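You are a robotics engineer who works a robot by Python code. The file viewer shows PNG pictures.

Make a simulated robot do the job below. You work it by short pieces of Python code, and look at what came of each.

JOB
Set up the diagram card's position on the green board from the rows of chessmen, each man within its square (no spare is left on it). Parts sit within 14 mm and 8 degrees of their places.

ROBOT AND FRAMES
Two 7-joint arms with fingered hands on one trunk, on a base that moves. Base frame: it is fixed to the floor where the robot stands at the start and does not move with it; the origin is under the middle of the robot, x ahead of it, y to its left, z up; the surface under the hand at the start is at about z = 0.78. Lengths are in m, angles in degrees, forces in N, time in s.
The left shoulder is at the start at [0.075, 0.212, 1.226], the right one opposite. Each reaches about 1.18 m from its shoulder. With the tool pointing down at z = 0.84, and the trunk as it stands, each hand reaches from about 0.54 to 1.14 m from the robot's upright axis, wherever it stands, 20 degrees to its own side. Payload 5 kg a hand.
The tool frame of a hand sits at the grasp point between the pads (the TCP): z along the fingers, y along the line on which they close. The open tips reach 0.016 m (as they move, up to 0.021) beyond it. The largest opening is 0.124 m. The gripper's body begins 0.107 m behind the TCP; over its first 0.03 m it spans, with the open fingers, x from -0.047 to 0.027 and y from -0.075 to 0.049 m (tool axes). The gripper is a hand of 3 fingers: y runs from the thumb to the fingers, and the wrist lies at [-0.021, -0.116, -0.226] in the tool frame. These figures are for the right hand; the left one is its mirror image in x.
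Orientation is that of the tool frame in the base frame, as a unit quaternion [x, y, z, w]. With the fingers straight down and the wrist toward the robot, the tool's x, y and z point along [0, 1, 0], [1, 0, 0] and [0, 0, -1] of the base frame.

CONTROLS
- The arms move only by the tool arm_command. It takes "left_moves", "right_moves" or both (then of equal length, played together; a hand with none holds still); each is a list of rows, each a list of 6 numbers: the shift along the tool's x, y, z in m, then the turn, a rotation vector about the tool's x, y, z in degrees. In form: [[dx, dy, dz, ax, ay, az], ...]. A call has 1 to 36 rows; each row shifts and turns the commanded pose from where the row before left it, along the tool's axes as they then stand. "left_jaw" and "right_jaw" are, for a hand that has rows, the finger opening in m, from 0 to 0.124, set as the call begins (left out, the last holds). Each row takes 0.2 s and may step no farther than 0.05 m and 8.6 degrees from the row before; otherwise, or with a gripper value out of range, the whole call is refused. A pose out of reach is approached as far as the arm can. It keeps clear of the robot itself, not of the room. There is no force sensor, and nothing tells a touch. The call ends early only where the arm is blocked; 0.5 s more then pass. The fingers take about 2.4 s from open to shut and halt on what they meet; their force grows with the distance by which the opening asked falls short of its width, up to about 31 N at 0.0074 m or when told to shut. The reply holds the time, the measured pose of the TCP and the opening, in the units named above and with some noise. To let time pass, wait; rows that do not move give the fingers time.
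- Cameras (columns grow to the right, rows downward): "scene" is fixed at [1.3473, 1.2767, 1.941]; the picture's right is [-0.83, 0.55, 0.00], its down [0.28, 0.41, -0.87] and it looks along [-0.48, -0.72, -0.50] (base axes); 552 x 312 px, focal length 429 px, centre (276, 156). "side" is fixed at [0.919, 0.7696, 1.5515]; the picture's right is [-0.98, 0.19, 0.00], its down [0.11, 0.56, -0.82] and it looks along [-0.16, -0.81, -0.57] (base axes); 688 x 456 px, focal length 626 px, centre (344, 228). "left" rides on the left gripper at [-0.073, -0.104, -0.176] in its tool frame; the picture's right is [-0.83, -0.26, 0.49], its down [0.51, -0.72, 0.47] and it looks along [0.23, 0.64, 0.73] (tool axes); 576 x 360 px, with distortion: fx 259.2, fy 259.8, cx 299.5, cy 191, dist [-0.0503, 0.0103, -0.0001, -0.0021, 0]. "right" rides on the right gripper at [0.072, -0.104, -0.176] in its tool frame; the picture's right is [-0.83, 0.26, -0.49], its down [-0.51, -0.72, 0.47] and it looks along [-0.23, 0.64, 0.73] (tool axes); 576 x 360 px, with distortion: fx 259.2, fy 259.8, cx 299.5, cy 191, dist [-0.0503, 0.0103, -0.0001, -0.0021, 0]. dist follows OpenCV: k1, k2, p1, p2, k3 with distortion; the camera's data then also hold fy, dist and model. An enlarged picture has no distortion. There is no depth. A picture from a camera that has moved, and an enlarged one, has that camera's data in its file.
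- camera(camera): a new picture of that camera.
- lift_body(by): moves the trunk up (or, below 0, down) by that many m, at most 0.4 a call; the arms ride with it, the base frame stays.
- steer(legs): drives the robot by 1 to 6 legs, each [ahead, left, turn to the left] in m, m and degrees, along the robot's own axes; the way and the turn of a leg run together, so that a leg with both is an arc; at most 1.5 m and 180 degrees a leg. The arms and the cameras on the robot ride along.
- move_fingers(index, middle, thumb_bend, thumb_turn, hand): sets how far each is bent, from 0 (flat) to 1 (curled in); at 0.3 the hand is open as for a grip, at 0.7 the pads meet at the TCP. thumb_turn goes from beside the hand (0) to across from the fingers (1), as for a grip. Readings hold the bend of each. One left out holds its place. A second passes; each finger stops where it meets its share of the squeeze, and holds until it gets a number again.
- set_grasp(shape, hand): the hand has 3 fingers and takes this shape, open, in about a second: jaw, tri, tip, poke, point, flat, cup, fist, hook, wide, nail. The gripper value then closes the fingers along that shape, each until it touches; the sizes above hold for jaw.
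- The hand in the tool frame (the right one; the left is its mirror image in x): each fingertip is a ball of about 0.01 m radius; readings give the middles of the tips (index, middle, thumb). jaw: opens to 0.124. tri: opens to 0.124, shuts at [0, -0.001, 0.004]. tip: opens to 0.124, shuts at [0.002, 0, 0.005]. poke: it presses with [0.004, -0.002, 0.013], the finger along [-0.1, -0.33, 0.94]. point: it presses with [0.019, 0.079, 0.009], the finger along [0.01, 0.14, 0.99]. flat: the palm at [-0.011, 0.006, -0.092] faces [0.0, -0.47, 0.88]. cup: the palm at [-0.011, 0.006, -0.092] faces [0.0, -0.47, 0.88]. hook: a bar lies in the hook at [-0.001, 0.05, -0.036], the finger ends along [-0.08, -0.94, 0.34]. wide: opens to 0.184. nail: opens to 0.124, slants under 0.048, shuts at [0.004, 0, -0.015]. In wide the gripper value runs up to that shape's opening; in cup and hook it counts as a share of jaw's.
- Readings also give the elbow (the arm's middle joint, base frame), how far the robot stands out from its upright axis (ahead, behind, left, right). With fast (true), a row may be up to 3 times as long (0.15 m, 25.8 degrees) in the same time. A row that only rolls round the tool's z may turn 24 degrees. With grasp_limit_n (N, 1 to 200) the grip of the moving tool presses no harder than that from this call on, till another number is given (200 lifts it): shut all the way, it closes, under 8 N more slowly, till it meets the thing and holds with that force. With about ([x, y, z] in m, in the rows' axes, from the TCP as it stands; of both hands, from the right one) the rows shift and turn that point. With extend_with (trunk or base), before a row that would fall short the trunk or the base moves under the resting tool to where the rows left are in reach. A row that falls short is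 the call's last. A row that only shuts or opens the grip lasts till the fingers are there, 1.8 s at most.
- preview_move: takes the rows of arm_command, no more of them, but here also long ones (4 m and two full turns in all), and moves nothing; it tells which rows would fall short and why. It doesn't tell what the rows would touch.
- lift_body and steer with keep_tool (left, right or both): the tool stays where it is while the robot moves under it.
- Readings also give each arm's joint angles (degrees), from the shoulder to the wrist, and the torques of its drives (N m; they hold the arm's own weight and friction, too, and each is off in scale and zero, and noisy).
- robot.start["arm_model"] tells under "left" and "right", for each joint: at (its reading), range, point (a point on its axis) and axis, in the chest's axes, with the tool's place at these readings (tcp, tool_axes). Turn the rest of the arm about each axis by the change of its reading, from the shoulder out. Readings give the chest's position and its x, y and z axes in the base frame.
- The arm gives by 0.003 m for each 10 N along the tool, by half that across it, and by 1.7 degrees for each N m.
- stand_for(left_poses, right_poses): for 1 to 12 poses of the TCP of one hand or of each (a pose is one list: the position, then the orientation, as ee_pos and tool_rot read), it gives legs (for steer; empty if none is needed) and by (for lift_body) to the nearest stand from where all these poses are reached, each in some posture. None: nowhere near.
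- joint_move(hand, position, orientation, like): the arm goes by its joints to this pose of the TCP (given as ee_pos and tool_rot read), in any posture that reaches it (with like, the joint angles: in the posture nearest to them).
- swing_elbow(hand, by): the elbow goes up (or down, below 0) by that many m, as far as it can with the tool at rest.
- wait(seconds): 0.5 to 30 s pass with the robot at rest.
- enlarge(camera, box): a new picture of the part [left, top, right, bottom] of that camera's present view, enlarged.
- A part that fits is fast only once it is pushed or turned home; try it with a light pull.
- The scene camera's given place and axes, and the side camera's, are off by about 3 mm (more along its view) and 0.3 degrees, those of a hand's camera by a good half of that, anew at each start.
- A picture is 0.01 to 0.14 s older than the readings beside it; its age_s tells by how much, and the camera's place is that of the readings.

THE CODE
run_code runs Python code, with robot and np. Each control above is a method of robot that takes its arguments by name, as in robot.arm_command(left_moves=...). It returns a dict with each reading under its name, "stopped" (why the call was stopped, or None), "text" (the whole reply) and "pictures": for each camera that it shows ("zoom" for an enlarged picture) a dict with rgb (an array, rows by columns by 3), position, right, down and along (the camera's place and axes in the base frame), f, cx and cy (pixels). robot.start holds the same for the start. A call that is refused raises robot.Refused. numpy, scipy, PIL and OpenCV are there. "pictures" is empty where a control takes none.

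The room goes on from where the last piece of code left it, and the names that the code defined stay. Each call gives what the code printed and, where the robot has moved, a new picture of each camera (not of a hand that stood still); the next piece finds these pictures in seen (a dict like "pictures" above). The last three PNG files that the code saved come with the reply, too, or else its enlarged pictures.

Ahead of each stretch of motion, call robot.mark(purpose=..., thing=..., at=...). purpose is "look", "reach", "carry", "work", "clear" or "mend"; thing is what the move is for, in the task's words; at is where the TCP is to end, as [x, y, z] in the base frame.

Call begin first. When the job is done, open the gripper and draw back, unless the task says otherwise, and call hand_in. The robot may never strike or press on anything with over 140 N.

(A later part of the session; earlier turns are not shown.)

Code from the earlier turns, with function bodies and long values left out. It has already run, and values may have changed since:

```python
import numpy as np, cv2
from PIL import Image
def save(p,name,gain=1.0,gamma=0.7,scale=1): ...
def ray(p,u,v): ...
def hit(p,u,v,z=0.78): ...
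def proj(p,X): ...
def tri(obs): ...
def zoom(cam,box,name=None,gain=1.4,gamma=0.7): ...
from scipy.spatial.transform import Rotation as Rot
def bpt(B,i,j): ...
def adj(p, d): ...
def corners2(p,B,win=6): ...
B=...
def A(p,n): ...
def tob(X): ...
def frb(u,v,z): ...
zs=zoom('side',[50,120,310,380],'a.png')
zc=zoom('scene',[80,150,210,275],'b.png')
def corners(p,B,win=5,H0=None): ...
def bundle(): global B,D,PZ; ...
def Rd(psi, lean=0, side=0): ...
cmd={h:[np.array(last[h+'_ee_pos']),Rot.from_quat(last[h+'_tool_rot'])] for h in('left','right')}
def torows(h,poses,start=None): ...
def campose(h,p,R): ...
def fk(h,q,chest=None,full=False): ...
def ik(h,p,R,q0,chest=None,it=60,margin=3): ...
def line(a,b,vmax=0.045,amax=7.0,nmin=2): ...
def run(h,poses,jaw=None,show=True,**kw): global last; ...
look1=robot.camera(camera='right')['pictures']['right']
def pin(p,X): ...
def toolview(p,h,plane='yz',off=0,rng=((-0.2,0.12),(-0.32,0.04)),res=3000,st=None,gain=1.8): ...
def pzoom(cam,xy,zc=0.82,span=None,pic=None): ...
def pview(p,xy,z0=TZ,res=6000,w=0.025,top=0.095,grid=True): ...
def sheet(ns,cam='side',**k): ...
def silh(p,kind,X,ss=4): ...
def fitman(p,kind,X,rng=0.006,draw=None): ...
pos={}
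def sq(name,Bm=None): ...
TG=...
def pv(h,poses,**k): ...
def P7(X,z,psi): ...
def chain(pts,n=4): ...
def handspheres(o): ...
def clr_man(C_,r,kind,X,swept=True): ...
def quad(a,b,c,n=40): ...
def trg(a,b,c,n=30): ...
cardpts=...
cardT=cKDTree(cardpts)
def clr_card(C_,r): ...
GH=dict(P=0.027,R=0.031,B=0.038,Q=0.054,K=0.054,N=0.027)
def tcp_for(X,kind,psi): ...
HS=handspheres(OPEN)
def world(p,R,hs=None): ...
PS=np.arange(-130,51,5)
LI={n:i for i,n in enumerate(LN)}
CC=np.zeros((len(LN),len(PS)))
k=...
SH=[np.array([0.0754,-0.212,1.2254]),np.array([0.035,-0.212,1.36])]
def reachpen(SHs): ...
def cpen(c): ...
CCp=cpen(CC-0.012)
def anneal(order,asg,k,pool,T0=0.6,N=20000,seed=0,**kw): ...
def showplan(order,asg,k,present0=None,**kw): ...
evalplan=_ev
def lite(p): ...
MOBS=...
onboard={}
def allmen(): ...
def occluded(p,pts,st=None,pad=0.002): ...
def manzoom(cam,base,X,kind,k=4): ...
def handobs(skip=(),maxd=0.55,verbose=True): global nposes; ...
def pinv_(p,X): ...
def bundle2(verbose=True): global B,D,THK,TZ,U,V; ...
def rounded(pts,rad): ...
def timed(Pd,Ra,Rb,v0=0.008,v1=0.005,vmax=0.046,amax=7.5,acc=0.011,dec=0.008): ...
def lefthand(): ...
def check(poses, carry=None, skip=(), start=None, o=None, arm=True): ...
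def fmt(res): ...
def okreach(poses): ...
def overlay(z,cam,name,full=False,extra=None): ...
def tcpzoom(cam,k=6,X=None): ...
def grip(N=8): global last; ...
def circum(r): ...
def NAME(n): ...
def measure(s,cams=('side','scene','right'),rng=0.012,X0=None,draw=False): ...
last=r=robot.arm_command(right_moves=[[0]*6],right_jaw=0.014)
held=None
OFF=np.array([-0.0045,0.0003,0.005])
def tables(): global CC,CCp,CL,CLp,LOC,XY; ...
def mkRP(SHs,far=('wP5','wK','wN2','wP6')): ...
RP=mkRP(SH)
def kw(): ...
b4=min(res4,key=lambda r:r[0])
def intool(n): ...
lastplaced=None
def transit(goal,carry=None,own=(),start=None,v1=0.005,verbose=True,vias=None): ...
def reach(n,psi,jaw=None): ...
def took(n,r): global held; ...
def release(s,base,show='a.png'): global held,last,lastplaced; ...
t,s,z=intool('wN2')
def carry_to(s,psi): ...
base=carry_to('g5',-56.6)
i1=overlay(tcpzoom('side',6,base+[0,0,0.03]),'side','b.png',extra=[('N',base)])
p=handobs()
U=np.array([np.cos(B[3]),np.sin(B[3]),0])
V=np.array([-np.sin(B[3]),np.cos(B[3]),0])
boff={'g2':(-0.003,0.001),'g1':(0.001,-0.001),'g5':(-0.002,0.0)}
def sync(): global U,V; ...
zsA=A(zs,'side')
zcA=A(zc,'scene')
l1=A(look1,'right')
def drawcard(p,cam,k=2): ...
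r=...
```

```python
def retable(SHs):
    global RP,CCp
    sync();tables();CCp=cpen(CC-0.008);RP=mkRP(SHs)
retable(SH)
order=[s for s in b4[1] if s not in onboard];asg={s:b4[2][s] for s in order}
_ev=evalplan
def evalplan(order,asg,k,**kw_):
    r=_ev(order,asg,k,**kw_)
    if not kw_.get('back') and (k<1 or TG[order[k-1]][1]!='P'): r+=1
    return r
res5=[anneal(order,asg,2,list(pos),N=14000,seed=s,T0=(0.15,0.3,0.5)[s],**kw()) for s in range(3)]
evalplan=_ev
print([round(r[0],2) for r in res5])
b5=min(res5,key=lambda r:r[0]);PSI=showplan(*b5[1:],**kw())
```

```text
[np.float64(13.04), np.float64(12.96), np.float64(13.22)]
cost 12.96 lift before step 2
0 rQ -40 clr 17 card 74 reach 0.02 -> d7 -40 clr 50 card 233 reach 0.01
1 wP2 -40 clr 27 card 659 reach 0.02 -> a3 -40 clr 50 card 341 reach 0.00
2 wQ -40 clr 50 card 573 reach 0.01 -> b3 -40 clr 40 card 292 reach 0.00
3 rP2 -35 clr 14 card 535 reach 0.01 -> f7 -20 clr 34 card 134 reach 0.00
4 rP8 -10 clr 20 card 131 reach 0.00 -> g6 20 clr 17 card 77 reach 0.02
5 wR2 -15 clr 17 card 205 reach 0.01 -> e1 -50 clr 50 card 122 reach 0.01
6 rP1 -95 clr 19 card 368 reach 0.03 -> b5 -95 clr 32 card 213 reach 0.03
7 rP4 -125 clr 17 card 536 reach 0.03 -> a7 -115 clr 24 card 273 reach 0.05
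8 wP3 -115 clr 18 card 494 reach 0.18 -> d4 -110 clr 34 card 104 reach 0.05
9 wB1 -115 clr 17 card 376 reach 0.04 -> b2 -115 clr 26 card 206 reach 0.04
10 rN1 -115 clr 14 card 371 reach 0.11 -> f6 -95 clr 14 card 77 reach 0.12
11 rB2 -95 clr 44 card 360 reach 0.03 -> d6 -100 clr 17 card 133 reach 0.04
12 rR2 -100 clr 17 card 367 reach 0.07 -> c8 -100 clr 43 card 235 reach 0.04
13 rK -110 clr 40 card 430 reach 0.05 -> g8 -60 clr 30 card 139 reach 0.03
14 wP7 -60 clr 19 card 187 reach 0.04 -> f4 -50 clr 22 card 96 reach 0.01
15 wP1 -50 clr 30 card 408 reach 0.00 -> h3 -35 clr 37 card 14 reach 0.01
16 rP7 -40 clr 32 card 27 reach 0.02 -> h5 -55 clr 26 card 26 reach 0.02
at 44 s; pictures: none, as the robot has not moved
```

```python
def pick(n,psi,N=3):
    r=reach(n,psi)
    t,s,z=intool(n)
    if s>0.55 and np.linalg.norm(t[:2]-OFF[:2])>0.004:
        overlay(z,'right','a.png',extra=[(n[1],pos[n])]);raise RuntimeError('off centre before grip')
    X=pos[n].copy();r=grip(N);c,rad=circum(r)
    i1=overlay(tcpzoom('side',6,X+[0,0,0.035]),'side',None,extra=[(n[1],X)]);i2=overlay(tcpzoom('right',3),'right',None,extra=[(n[1],X)])
    Image.fromarray(np.hstack([i1[:,120:570],np.pad(i2,((0,i1.shape[0]-i2.shape[0]),(0,0),(0,0)))[:,100:480]])).save('b.png')
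    T=np.array(r['right_fingertips'])
    if not(0.0140<rad<0.0215) or np.linalg.norm(c-OFF[:2])>0.005: print(c,rad);raise RuntimeError('odd grip')
    took(n,r);return r
def put(s,psi):
    T0=np.array(last['right_fingertips']);base=carry_to(s,psi);T1=np.array(last['right_fingertips'])
    c,rad=circum(last)
    if rad<0.0140 or abs(T1-T0).max()>0.004:
        overlay(tcpzoom('side',6,base+[0,0,0.035]),'side','a.png',extra=[(TG[s][1],base)]);overlay(tcpzoom('right',3),'right','c.png',extra=[(TG[s][1],base)]);globals()['base']=base
        raise RuntimeError('grip changed')
    m=release(s,base);d=onboard[s]-sq(s);boff[s]=(d@U,d@V);return m
pick('rQ',-40);put('d7',-40)
p=handobs(maxd=0.65);bundle2();sync()
```

```text
path up 0.06 via None rows 12 men 17 ('rP7', 11.7) load 1000 card 60 left 117 arm 110 own 4
t 46.4 stopped None pos [0.8178, -0.0183, 0.8416] err mm [-1.  -0.4 -1.8] deg [0.31 0.15 0.05] open 0.032 q [105.4, 21.6, -91.0, 89.0, -136.9, 95.8, -71.8]
rQ in tool mm [-4.2  0.6 59. ] vs map [-0.8 -0. ] score 0.70
grip t 47.9 open 0.0047 [[0.0086, 0.0094, 0.0043], [-0.0162, 0.0154, 0.0052], [0.0002, -0.013, 0.0035]] [0.8178, -0.0183, 0.8419] None
held at [-6.3  2.2] radius 16.5
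path up 0.06 via None rows 14 men 20 ('rP7', 0.0) load 30 ('rP7', 0.0) card 75 left 117 arm 152 own 1000
t 51.2 stopped None pos [0.5836, -0.2149, 0.8548] err mm [-0.1  0.6  0.6] deg [0.36 0.04 0.05] open 0.0039 q [105.5, 54.8, -97.4, 133.0, -139.7, 100.6, -60.9]
base off mm [-0.2  1.   1.3] [[0.0083, 0.007, 0.0038], [-0.0148, 0.0139, 0.0051], [0.0005, -0.0132, 0.0031]] elbow [0.3717, -0.5815, 1.1523]
release t 52.8 open 0.0337 None
  d7 side off u,v mm 1.7 -5.0 score 0.95
  d7 scene off u,v mm 3.1 -3.9 score 0.98
  d7 right off u,v mm 2.4 -7.5 score 0.78
corners 31 | rP7 [ 0.6 -1.6] 0.88
B [ 0.6712 -0.3117  0.7945  0.5841  0.05  ] thk 0.0115 sd [0.0005 0.0006 0.0014 0.0012 0.0001] rms 0.39 men moved mm [ 0.4 -0.7] 1.0 Dright [ 0.0025 -0.0004 -0.0046  0.0017  0.0016 -0.0024]
at 53 s; pictures: scene, right, side, b.png, a.png
```

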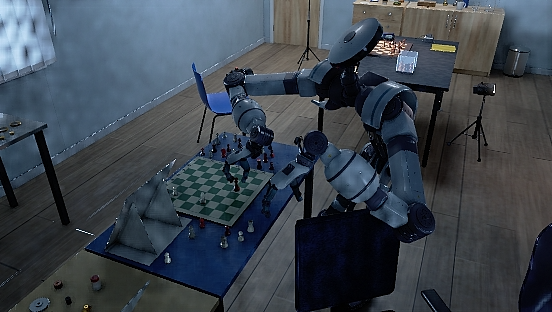

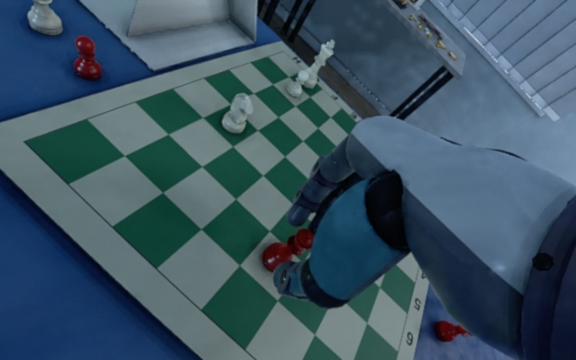

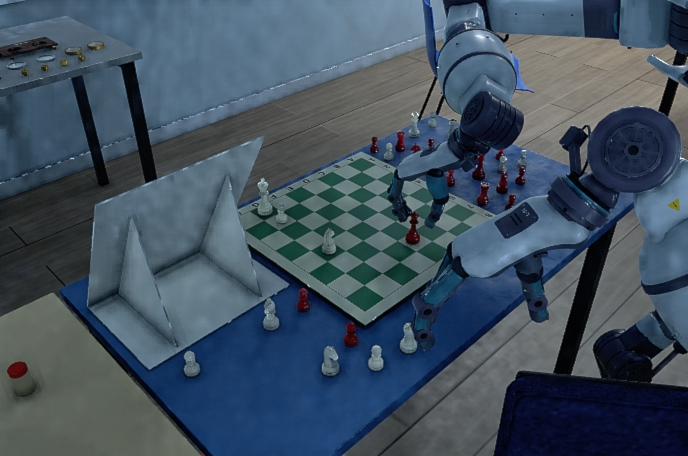

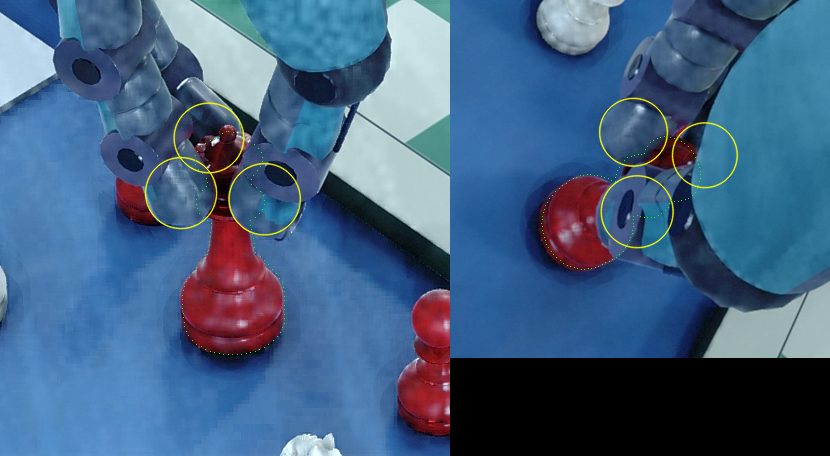

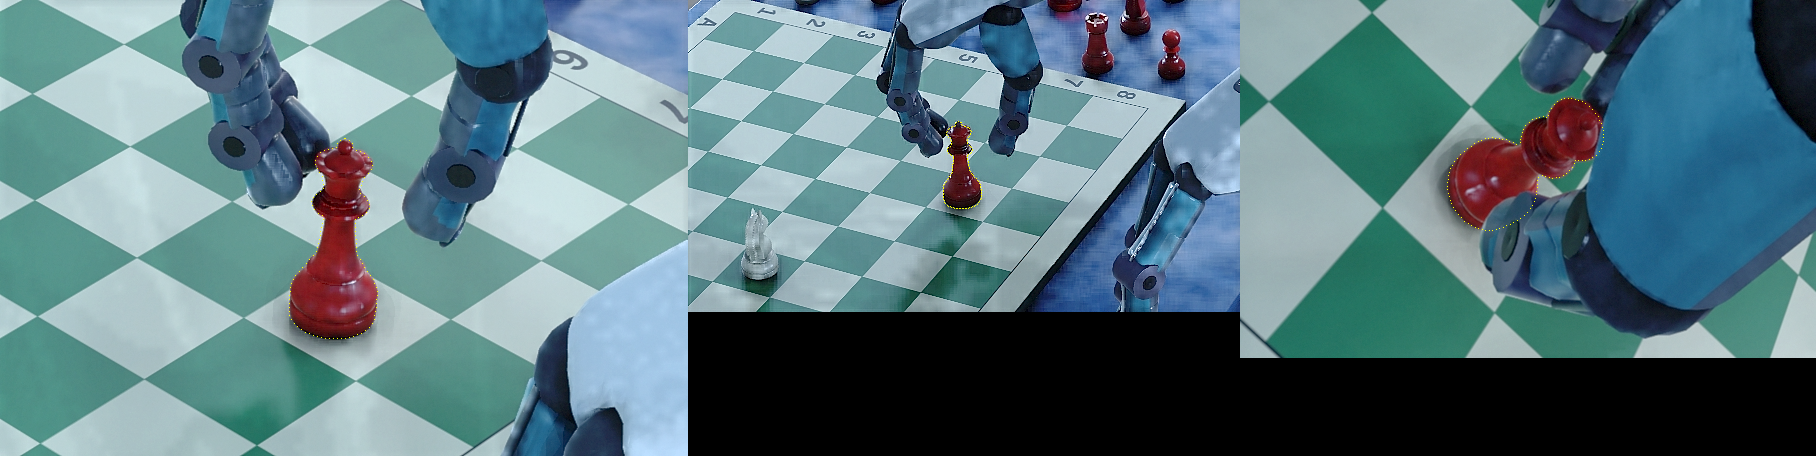

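```python
m=measure('d7',rng=0.01);d=np.median([v[0] for v in m.values()],0)-sq('d7');boff['d7']=(d@U,d@V);sync()
n0='wP2';pg,Rg=tcp_for(pos[n0],'P',-40)
ps=transit((pg,Rg),own=[n0,lastplaced])
k=max(i for i,(q_,_) in enumerate(ps) if q_[2]>pg[2]+0.035)
print(k,len(ps),ps[k][0]-pg)
robot.mark(purpose='reach',thing='white pawn',at=pg.tolist())
r=run('right',ps[:k+1]);print(r['right_elbow'])
p=handobs();bundle2();sync();print(pos[n0])
t,s,z=intool(n0);overlay(z,'right','a.png',extra=[('P',pos[n0])])
```

```text
d7 side off u,v mm 1.7 -4.8 score 0.95
  d7 scene off u,v mm 3.0 -3.8 score 0.97
  d7 right off u,v mm 2.0 -6.4 score 0.79
Traceback (most recent call last):
  File "code48", line 4, in <module>
    ps=transit((pg,Rg),own=[n0,lastplaced])
  File "code41", line 33, in transit
    raise RuntimeError('no path '+str(need))
RuntimeError: no path {'men': 0.016, 'load': 0.016, 'card': 0.04, 'left': 0.04, 'arm': 0.03}
at 53 s; pictures: 500_zoom.png, 502_zoom.png, 504_zoom.png
```

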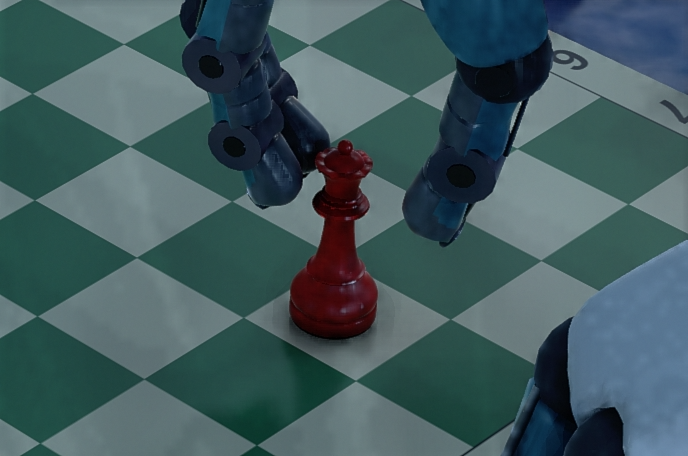

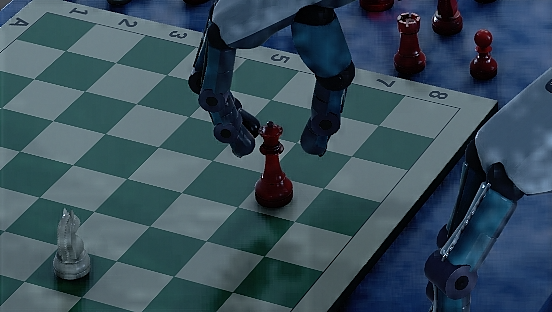

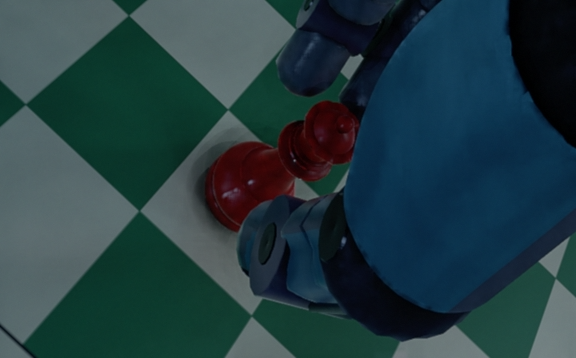

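```python
def transit(goal,carry=None,own=(),start=None,v1=0.005,verbose=True,vias=None):
    st=start or cmd['right'];a0,Ra=st;b,Rb=goal;own=[n for n in own if n];rest=[n for n in allmen() if n not in own]
    a=a0.copy();pre=[]
    if carry is None and lastplaced in own:
        d=(onboard[lastplaced]-(np.array(last['right_ee_pos'])+Ra.apply([-0.004,0.001,0])))*[1,1,0]
        if 0.002<np.linalg.norm(d)<0.015: a=a0+d*0.8+[0,0,0.008];pre=[a0]
    st2=(a,Ra);up_=[(a+[0,0,dz],Ra) for dz in(0.001,0.01,0.02,0.03,0.045,0.07)];dn=[(b+[0,0,dz],Rb) for dz in(0.045,0.03,0.02,0.01,0)];stb=(b+[0,0,0.07],Rb)
    ends=[check(up_,carry,own,st,arm=False),check(dn,carry,own,stb,arm=False)]
    need={k:min(v,min(e[k][0] for e in ends)-0.0015) for k,v in dict(men=0.016,load=0.016,card=0.04,left=0.04).items()};need['arm']=0.03
    if own:
        e2=[check(up_,None,rest,st,arm=False),check(dn,None,rest,stb,arm=False)]
        needown=min(0.006,min(e['men'][0] for e in e2)-0.0007)
    opts=[];zlo=max(a0[2],b[2])
    vias=vias or [None]+[frb(u,v,0) for u in(0.17,0.11,0.05,0.0) for v in(0.14,0.05,-0.04)]
    for up in(0.06,0.08,0.10,0.12,0.14):
        for via in vias:
          for vert in (0.025,0.04):
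            z=zlo+up;pts=pre+[a,[a[0],a[1],z]]+([[via[0],via[1],z]] if via is not None else [])+[[b[0],b[1],z],b]
            L=np.linalg.norm(np.diff(np.array(pts),axis=0),axis=1).sum()
            ra=min(0.055,z-a0[2]-vert);rb=min(0.055,z-b[2]-vert)
            if min(ra,rb)<0.03: continue
            opts.append((L+(0.01 if via is not None else 0)+vert*0.1,pts,[ra]+([0.2] if via is not None else [])+[rb],up,via))
    opts.sort(key=lambda o:o[0]);nrej=0
    for L,pts,rad,up,via in opts:
        Pd=rounded(pts[len(pre):],rad)
        if pre: Pd=rounded(np.vstack([[a0],Pd[::2],Pd[-1:]]),1e-5)
        ps=timed(Pd,Ra,Rb,v1=v1)
        res=check(ps,carry,own,st,arm=False)
        if all(res[k][0]>=need[k] for k in need):
            oc=check(ps,None,rest,st,arm=False)['men'] if own else (1,None)
            if own and oc[0]<needown: continue
            res=check(ps,carry,own,st)
            if res['arm'][0]<need['arm'] or len(ps)>36: continue
            if start is None and not okreach(ps):
                nrej+=1
                if nrej>10: break
                continue
            if verbose: print('path up',up,'via',None if via is None else tob(via)[:2].round(2),'rows',len(ps),fmt(res),'own',round(oc[0]*1000),oc[1])
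            return ps
    raise RuntimeError('no path '+str(need))
ps=transit((pg,Rg),own=[n0,lastplaced])
k=max(i for i,(q_,_) in enumerate(ps) if q_[2]>pg[2]+0.035)
print(k,len(ps),ps[k][0]-pg);print(np.round([q_-cmd['right'][0] for q_,_ in ps[:6]],4))
```

```text
path up 0.06 via None rows 20 men 27 ('wR1', 19.7) load 1000 card 239 left 271 arm 305 own 5 ('d7', 0.0)
16 20 [0.0003 0.0008 0.0505]
[[ 0.0035 -0.0044  0.0117]
 [ 0.0031 -0.0053  0.0356]
 [-0.0017 -0.0177  0.0554]
 [-0.0123 -0.0448  0.06  ]
 [-0.0271 -0.0825  0.06  ]
 [-0.0439 -0.1252  0.06  ]]
at 53 s; pictures: scene, side
```

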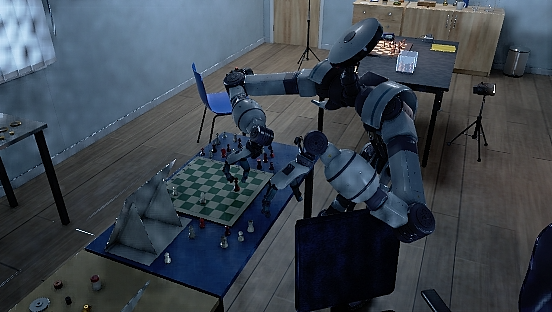

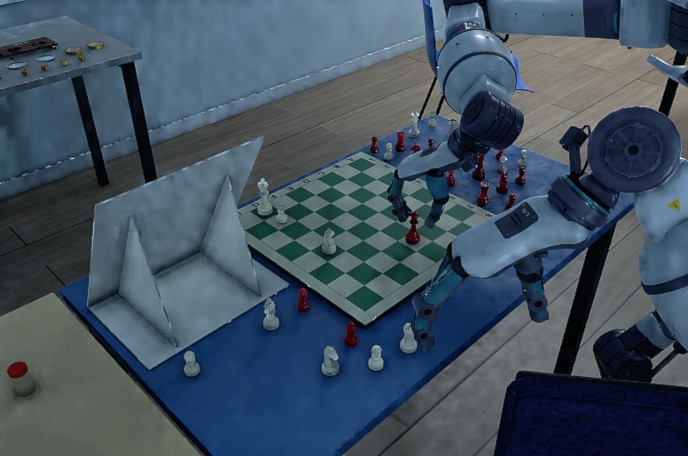

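```python
robot.mark(purpose='reach',thing='white pawn',at=pg.tolist())
r=run('right',ps[:k+1]);print(r['right_elbow'],r['chest position'])
p=handobs();bundle2();sync();print(pos[n0])
t,s,z=intool(n0);overlay(z,'right','a.png',extra=[('P',pos[n0])])
```

```text
t 56.8 stopped None pos [0.3765, -0.7538, 0.8731] err mm [-1.5 -0.3  1.1] deg [0.46 0.09 0.05] open 0.0339 q [105.0, 120.3, -99.7, 117.4, -126.3, 41.9, -123.3]
[-0.1294, -0.6444, 1.2685] [0.0575, -0.0009, 1.2326]
corners 0 | rP1 [-0.9 -1.7] 0.90; wP1 [0.  0.7] 0.91; rR1 [-1.2 -1.4] 0.92; rP2 [-1.2 -1. ] 0.91; wP2 [-0.7 -0.5] 0.86; wR1 [-1.9 -2.2] 0.95; wQ [-1.  -1.9] 0.96
B [ 0.6709 -0.3117  0.7945  0.5837  0.05  ] thk 0.0117 sd [0.0005 0.0005 0.0014 0.0008 0.    ] rms 0.44 men moved mm [-0.6 -0.4] 1.7 Dright [ 0.0024 -0.0005 -0.0048  0.0012  0.0022 -0.0025]
[ 0.3741 -0.7585  0.7829]
wP2 in tool mm [-5.5  1.9 90.2] vs map [ 0.1 -0. ] score 0.86
at 57 s; pictures: scene, right, side, a.png
```

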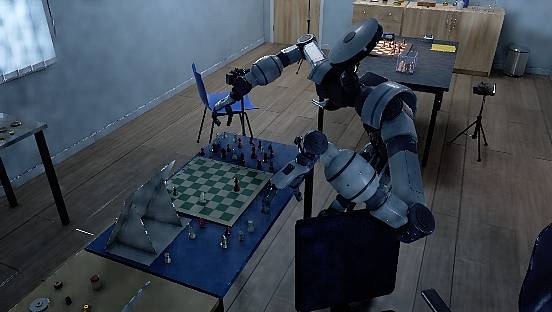

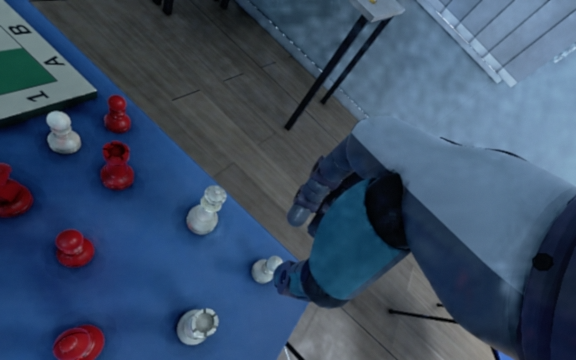

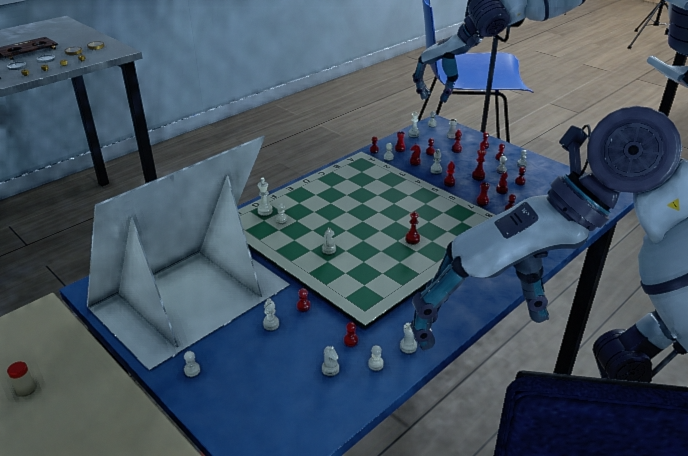

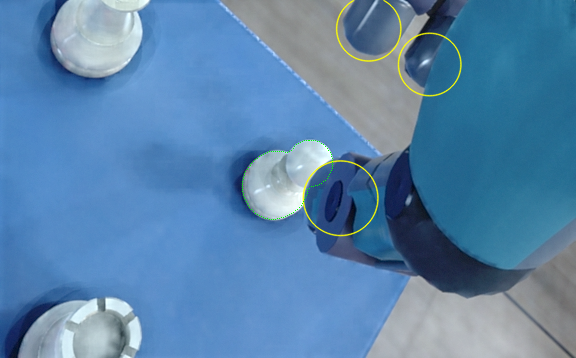

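```python
def finish_pick(n,N=3):
    t,s,z=intool(n)
    if s>0.55 and np.linalg.norm(t[:2]-OFF[:2])>0.004:
        overlay(z,'right','a.png',extra=[(n[1],pos[n])]);raise RuntimeError('off centre before grip')
    X=pos[n].copy();r=grip(N);c,rad=circum(r)
    i1=overlay(tcpzoom('side',6,X+[0,0,0.035]),'side',None,extra=[(n[1],X)]);i2=overlay(tcpzoom('right',3),'right',None,extra=[(n[1],X)])
    Image.fromarray(np.hstack([i1[:,120:570],np.pad(i2,((0,i1.shape[0]-i2.shape[0]),(0,0),(0,0)))[:,100:480]])).save('b.png')
    if not(0.0140<rad<0.0215) or np.linalg.norm(c-OFF[:2])>0.005: print(c,rad);raise RuntimeError('odd grip')
    took(n,r);return r
def pick(n,psi,N=3):
    reach(n,psi);return finish_pick(n,N)
pg,Rg=tcp_for(pos[n0],'P',-40);pg=pg+[0.001,0,-0.0008]
ps=timed(rounded([cmd['right'][0],(cmd['right'][0]+pg)/2,pg],0.01),Rg,Rg)
r=run('right',ps)
finish_pick(n0,2.5);put('a3',-40)
p=handobs();bundle2();sync()
```

```text
t 58.0 stopped None pos [0.3774, -0.7557, 0.8202] err mm [-0.4 -0.9 -0.4] deg [0.46 0.09 0.05] open 0.0339 q [107.5, 117.6, -107.7, 115.0, -133.6, 38.5, -117.8]
wP2 in tool mm [-5.8 -0.1 37.3] vs map [-0.6 -1.3] score 0.74
grip t 59.7 open 0.0047 [[0.0076, 0.0087, 0.0048], [-0.0161, 0.0128, 0.0054], [-0.0011, -0.0172, 0.005]] [0.3777, -0.7558, 0.8207] None
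held at [-6.3 -1. ] radius 17.0
path up 0.08 via None rows 15 men 27 ('wR1', 0.0) load 26 ('wQ', 5.0) card 343 left 507 arm 387 own 1000 None
t 63.1 stopped None pos [0.5689, -0.4676, 0.8323] err mm [-1.  -0.7 -0.8] deg [0.31 0.15 0.05] open 0.0054 q [100.1, 84.7, -95.5, 127.6, -144.6, 73.3, -83.0]
base off mm [-1.1 -0.5 -0.1] [[0.0084, 0.0099, 0.0041], [-0.016, 0.0112, 0.0038], [0.0, -0.016, 0.0043]] elbow [0.1516, -0.6841, 1.2011]
release t 64.9 open 0.033 None
  a3 side off u,v mm -1.5 -1.9 score 0.71
  a3 scene off u,v mm 1.1 0.1 score 0.75
  a3 right off u,v mm -1.7 -1.6 score 0.70
corners 29 | 
B [ 0.6708 -0.3115  0.7946  0.5835  0.05  ] thk 0.0117 sd [0.0004 0.0004 0.0014 0.0008 0.    ] rms 0.44 men moved mm [-0.1  0.3] 0.4 Dright [ 0.0022 -0.0006 -0.0049  0.0012  0.0021 -0.0024]
at 65 s; pictures: scene, right, side, b.png, a.png
```

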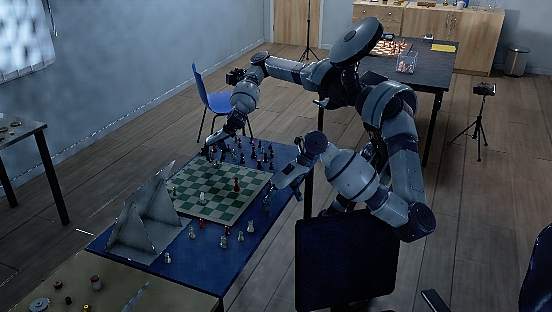

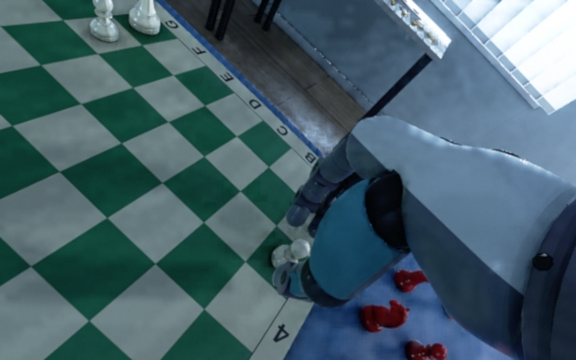

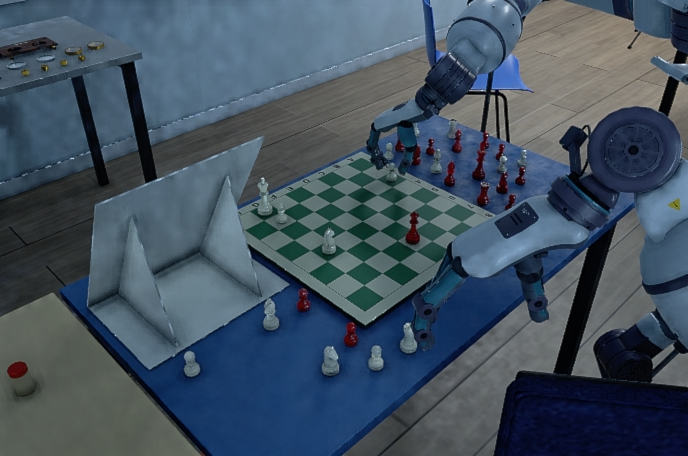

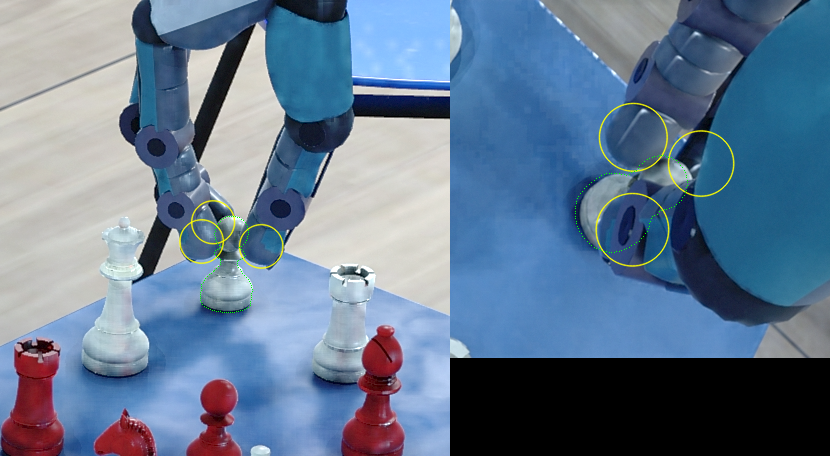

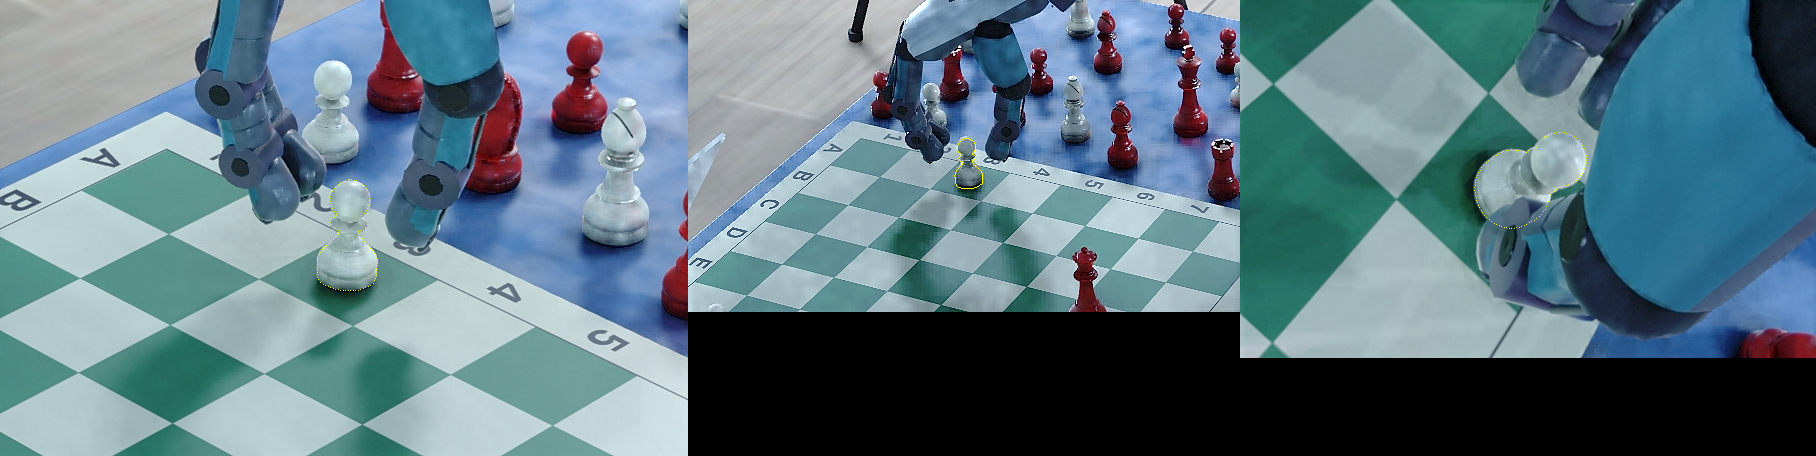

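```python
robot.mark(purpose='clear',thing='white pawn on a3',at=(cmd['right'][0]+[0,0,0.13]).tolist())
last=r=robot.lift_body(by=0.13);print(r['text'])
print(np.array(r['right_ee_pos'])-cmd['right'][0],np.degrees((Rot.from_quat(r['right_tool_rot'])*cmd['right'][1].inv()).as_rotvec()))
print('shoulder',fk('right',r['right_joint angles'],full=True)[2][1])
m=measure('a3',cams=('side','scene'))
```

```text
t: 67.0
left_ee_pos: [0.6608, 0.27, 1.166]
left_tool_rot: [0.708, 0.706, 0.0, 0.0]
left_opening: 0.1239
left_shape: jaw
left_bend: [0.3, 0.3, 0.3, 0.97]
left_fingertips: [[-0.0091, 0.0708, 0.004], [0.0159, 0.0717, 0.0052], [0.0004, -0.0723, 0.0012]]
left_joint angles: [53.8, 44.9, -25.3, 118.2, 43.9, -99.4, 37.4]
left_joint torques: [26.55, 13.94, 21.42, 8.19, -0.91, 0.91, 0.0]
left_elbow: [0.2781, 0.5382, 1.1368]
right_ee_pos: [0.5711, -0.4679, 0.9607]
right_tool_rot: [0.906, 0.424, 0.0, -0.001]
right_opening: 0.0332
right_shape: jaw
right_bend: [0.59, 0.59, 0.6, 1.0]
right_fingertips: [[0.0074, 0.026, 0.0055], [-0.0143, 0.0254, 0.0048], [-0.0001, -0.0279, 0.0044]]
right_joint angles: [58.2, 77.7, -67.5, 119.7, -144.5, 75.8, -89.3]
right_joint torques: [26.29, 14.46, 17.09, 1.2, -1.25, -0.93, 0.27]
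right_elbow: [0.1247, -0.6745, 1.2858]
trunk travel left (down, up): [-0.55, 0.013]
robot x, y, heading: [0.0021, -0.0005, -0.3]
stands out: [0.756, 0.26, 0.635, 0.757]
chest position: [-0.0032, 0.0008, 1.3711]
chest axes: [[0.9844, -0.0001, -0.1759], [0.0001, 1.0, -0.0001], [0.1759, 0.0001, 0.9844]]
[ 0.0012 -0.001   0.1276] [0.1038 0.0484 0.1584]
shoulder [ 0.0165 -0.2109  1.3676]
  a3 side off u,v mm -1.5 -2.1 score 0.73
  a3 scene off u,v mm -2.3 -2.1 score 0.71
at 67 s; pictures: scene, right, left, side, 548_zoom.png, 550_zoom.png
```

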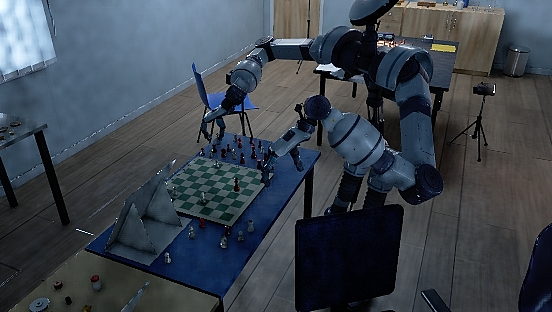

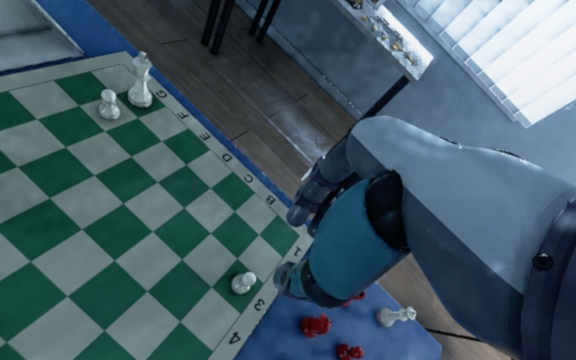

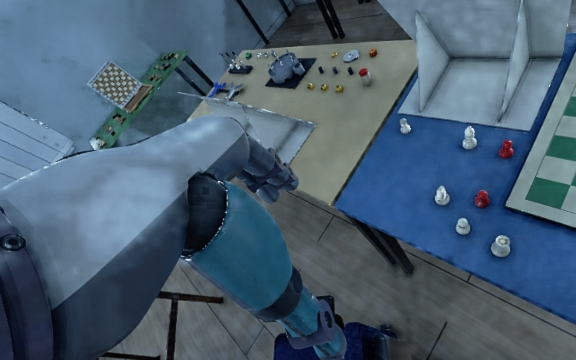

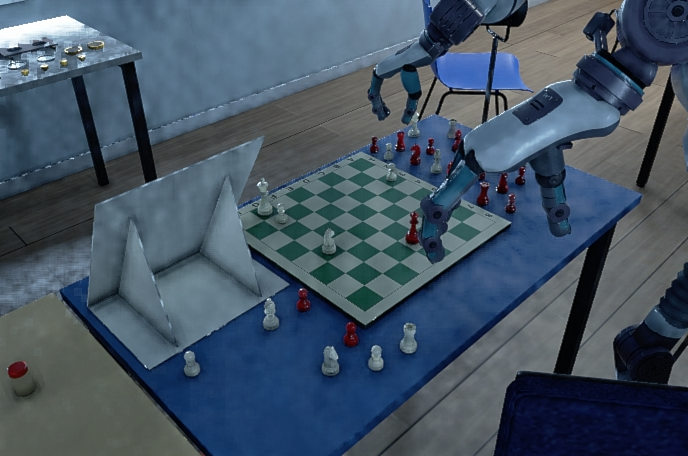

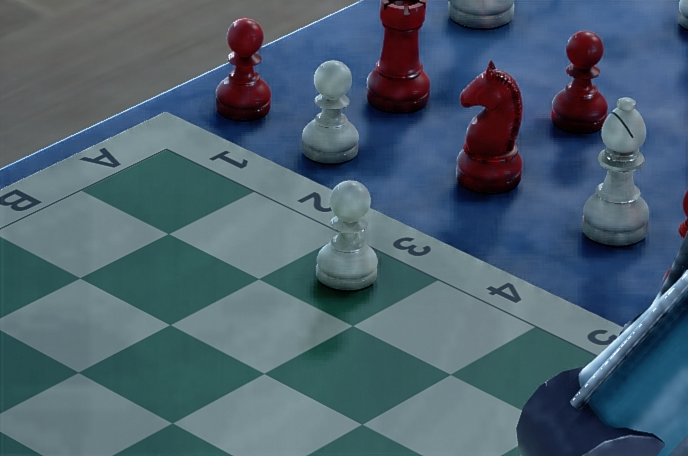

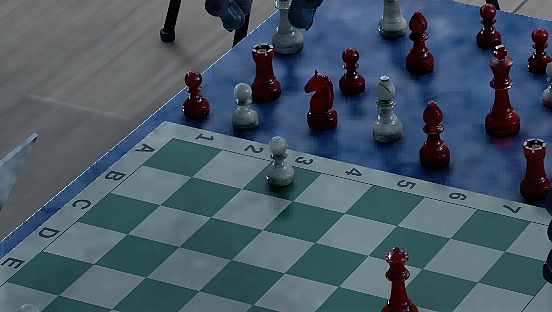

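```python
cmd['right']=[np.array(last['right_ee_pos']),Rot.from_quat(last['right_tool_rot'])];lastplaced=None
p=handobs();bundle2()
SH=[np.array([0.0165,-0.211,1.3676])]*2;GH['Q']=0.058
retable(SH)
order=[s for s in b5[1] if s not in onboard];asg={s:b5[2][s] for s in order}
res6=[anneal(order,asg,0,list(pos),N=14000,seed=s,T0=(0.1,0.25,0.5)[s],**kw()) for s in range(3)]
print([round(r[0],2) for r in res6])
b6=min(res6,key=lambda r:r[0]);PSI=showplan(*b6[1:],**kw())
```

```text
corners 8 | rN1 [ 2.2 -2.2] 0.85
B [ 0.6709 -0.3117  0.7947  0.5837  0.05  ] thk 0.0118 sd [0.0004 0.0004 0.0014 0.0008 0.    ] rms 0.5 men moved mm [ 0.  -0.4] 0.9 Dright [ 0.0024 -0.0006 -0.0046  0.0008  0.0018 -0.0028]
[np.float64(11.07), np.float64(11.22), np.float64(11.15)]
cost 11.07 lift before step 5
0 wQ -40 clr 50 card 575 reach 0.01 -> b3 -40 clr 42 card 292 reach 0.00
1 rP2 -35 clr 14 card 536 reach 0.01 -> f7 -20 clr 34 card 134 reach 0.00
2 rP8 -5 clr 17 card 132 reach 0.00 -> g6 20 clr 17 card 78 reach 0.02
3 wR2 -15 clr 17 card 204 reach 0.01 -> e1 -50 clr 50 card 122 reach 0.01
4 rP1 -95 clr 18 card 369 reach 0.02 -> b5 -95 clr 32 card 214 reach 0.03
5 wB1 -115 clr 17 card 377 reach 0.04 -> b2 -115 clr 26 card 206 reach 0.04
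6 rN1 -115 clr 14 card 372 reach 0.11 -> f6 -95 clr 14 card 76 reach 0.12
7 rR2 -95 clr 21 card 374 reach 0.03 -> c8 -95 clr 44 card 245 reach 0.04
8 rP6 -105 clr 13 card 401 reach 0.12 -> a7 -105 clr 48 card 282 reach 0.04
9 rK -105 clr 35 card 432 reach 0.03 -> g8 -60 clr 30 card 139 reach 0.03
10 rP7 -60 clr 45 card 26 reach 0.03 -> h5 -60 clr 23 card 30 reach 0.02
11 wP7 -60 clr 19 card 187 reach 0.04 -> h3 -35 clr 37 card 14 reach 0.01
12 wP1 -35 clr 38 card 439 reach 0.01 -> d4 -35 clr 50 card 214 reach 0.00
13 rB2 -30 clr 50 card 460 reach 0.01 -> d6 5 clr 16 card 215 reach 0.02
14 wP3 5 clr 15 card 590 reach 0.14 -> f4 5 clr 29 card 97 reach 0.02
at 67 s; pictures: 555_zoom.png, 556_zoom.png, 557_zoom.png
```

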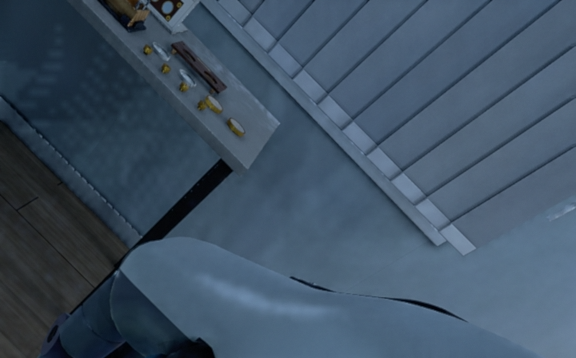

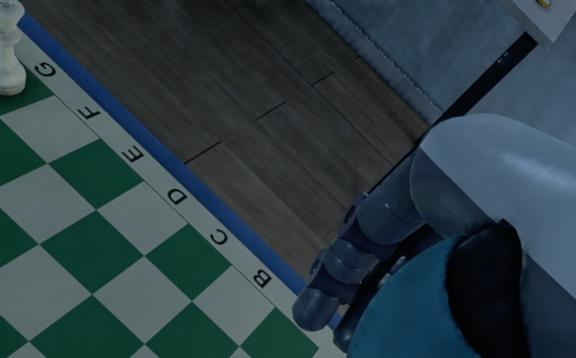

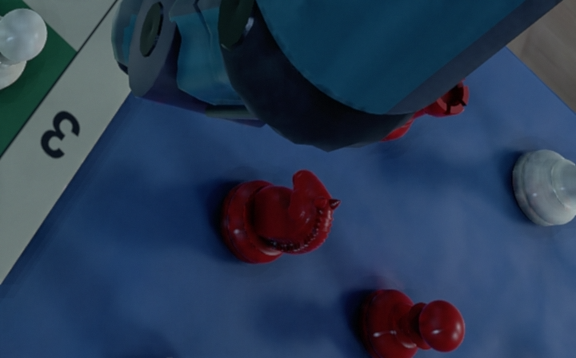

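```python
MOBS['rN1']=[o for o in MOBS['rN1'] if o[0]!='right'];bundle2(False);sync()
n0='wQ';pg,Rg=tcp_for(pos[n0],'Q',-40)
ps=timed(rounded([cmd['right'][0],pg+[0,0,0.085],pg],[0.05]),cmd['right'][1],Rg)
res=check(ps,skip=[n0]);print(len(ps),fmt(res),fmt(check(ps)));assert res['men'][0]>0.016 and okreach(ps)
robot.mark(purpose='reach',thing='white queen',at=pg.tolist())
r=run('right',ps)
finish_pick(n0,2.5)
held[1][1]+=0.0015
put('b3',-40)
```

```text
12 men 56 load 1000 card 348 left 525 arm 409 men 8 ('wQ', 11.3) load 1000 card 348 left 525 arm 409
t 69.8 stopped None pos [0.4441, -0.7032, 0.8481] err mm [-1.5 -0.3  2.3] deg [0.1  0.05 0.16] open 0.0332 q [44.3, 94.7, -77.3, 105.3, -152.8, 37.3, -84.3]
wQ in tool mm [-4.4  1.6 65.3] vs map [-0.4 -0.9] score 0.81
grip t 71.3 open 0.0095 [[0.0082, 0.0158, 0.0048], [-0.0152, 0.0151, 0.0053], [0.0, -0.016, 0.0042]] [0.4441, -0.7032, 0.8479] None
held at [-3.1  1.8] radius 18.0
path up 0.06 via None rows 14 men 41 ('a3', 13.7) load 18 ('a3', 9.0) card 294 left 521 arm 340 own 1000 None
t 74.7 stopped None pos [0.6079, -0.4383, 0.8636] err mm [-0.5  0.4  3.3] deg [ 0.05 -0.1   0.16] open 0.0079 q [54.2, 67.6, -70.3, 109.9, -152.4, 73.0, -86.2]
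base off mm [-0.4  0.4  4. ] [[0.009, 0.0147, 0.0048], [-0.0149, 0.0149, 0.0057], [0.0, -0.016, 0.0042]] elbow [0.176, -0.6417, 1.2227]
release t 76.2 open 0.0305 None
  b3 side off u,v mm -2.6 1.4 score 0.57
  b3 scene off u,v mm -3.5 0.8 score 0.78
  b3 right off u,v mm -2.4 0.8 score 0.68
at 76 s; pictures: scene, right, side, b.png, a.png
```

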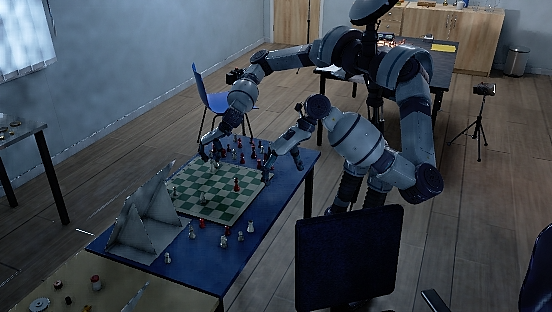

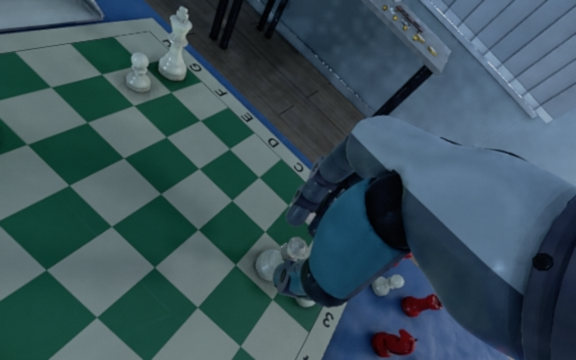

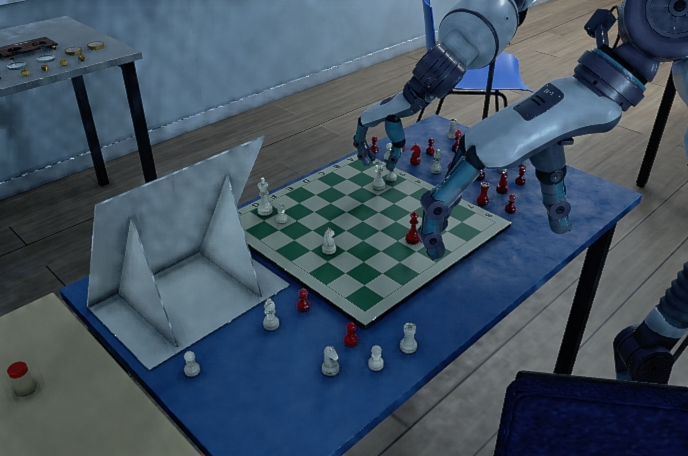

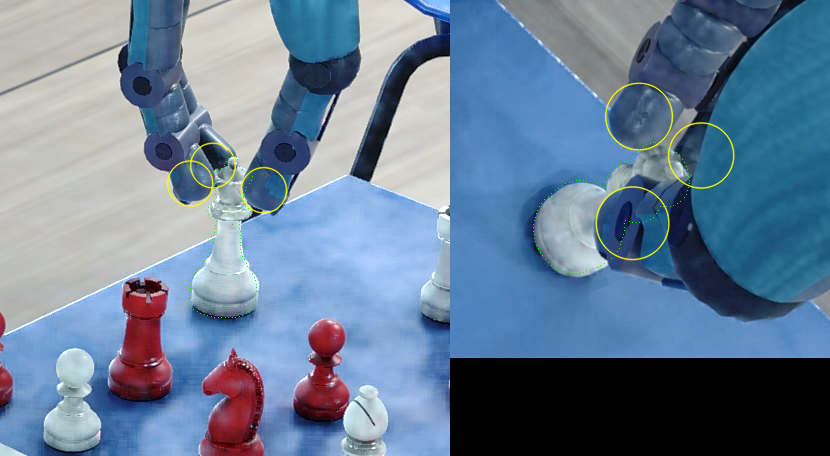

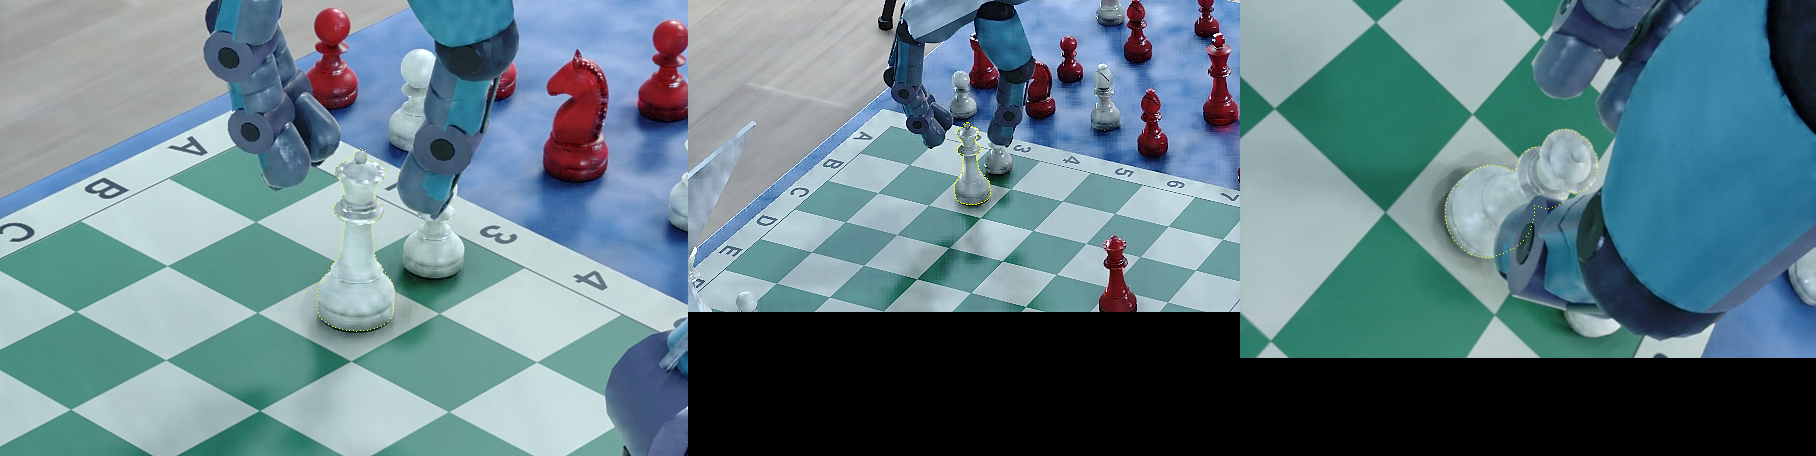

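```python
cmd['right'][0]=cmd['right'][0]+[-0.0005,0,0.0026]
def put(s,psi):
    T0=np.array(last['right_fingertips']);base=carry_to(s,psi);T1=np.array(last['right_fingertips'])
    c,rad=circum(last)
    if rad<0.0140 or abs(T1-T0).max()>0.004:
        overlay(tcpzoom('side',6,base+[0,0,0.035]),'side','a.png',extra=[(TG[s][1],base)]);overlay(tcpzoom('right',3),'right','c.png',extra=[(TG[s][1],base)]);globals()['base']=base
        raise RuntimeError('grip changed')
    dz=base[2]-B[2]
    if dz>0.0025: run('right',[(cmd['right'][0]-[0,0,dz-0.0003],cmd['right'][1])])
    m=release(s,base);d=onboard[s]-sq(s);boff[s]=(d@U,d@V);return m
pick('rP2',-35,2.5);put('f7',-20)
```

```text
path up 0.06 via None rows 13 men 14 ('rR1', 12.7) load 1000 card 296 left 522 arm 342 own 9 ('b3', 0.0)
t 79.2 stopped None pos [0.431, -0.5977, 0.8215] err mm [-0.8 -0.7  0.4] deg [ 0.1   0.05 -0.23] open 0.0306 q [41.1, 91.1, -77.4, 114.6, -163.6, 45.3, -76.3]
rP2 in tool mm [-4.3  1.7 38.7] vs map [ 0.4 -1.3] score 0.76
grip t 80.7 open 0.0024 [[0.0088, 0.0103, 0.0049], [-0.0155, 0.0133, 0.0054], [0.0005, -0.0128, 0.0033]] [0.4309, -0.5978, 0.8219] None
held at [-4.6  2.1] radius 15.7
path up 0.06 via None rows 18 men 15 ('rR1', 0.0) load 17 ('rN1', 4.3) card 135 left 308 arm 242 own 1000 None
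t 84.8 stopped None pos [0.6648, -0.1613, 0.8341] err mm [-0.2  0.1 -0.2] deg [-0.03 -0.16 -0.04] open 0.0029 q [59.2, 42.2, -75.9, 104.7, -159.6, 79.1, -93.6]
base off mm [-0.1  0.1  0.5] [[0.0088, 0.0103, 0.0049], [-0.0155, 0.0133, 0.0054], [0.0005, -0.0128, 0.0033]] elbow [0.3076, -0.5079, 1.1264]
release t 86.4 open 0.0313 None
  f7 side off u,v mm 0.1 -1.0 score 0.97
  f7 scene off u,v mm 0.7 -0.6 score 0.98
  f7 right off u,v mm -0.0 -1.5 score 0.78
at 86 s; pictures: scene, right, side, b.png, a.png
```

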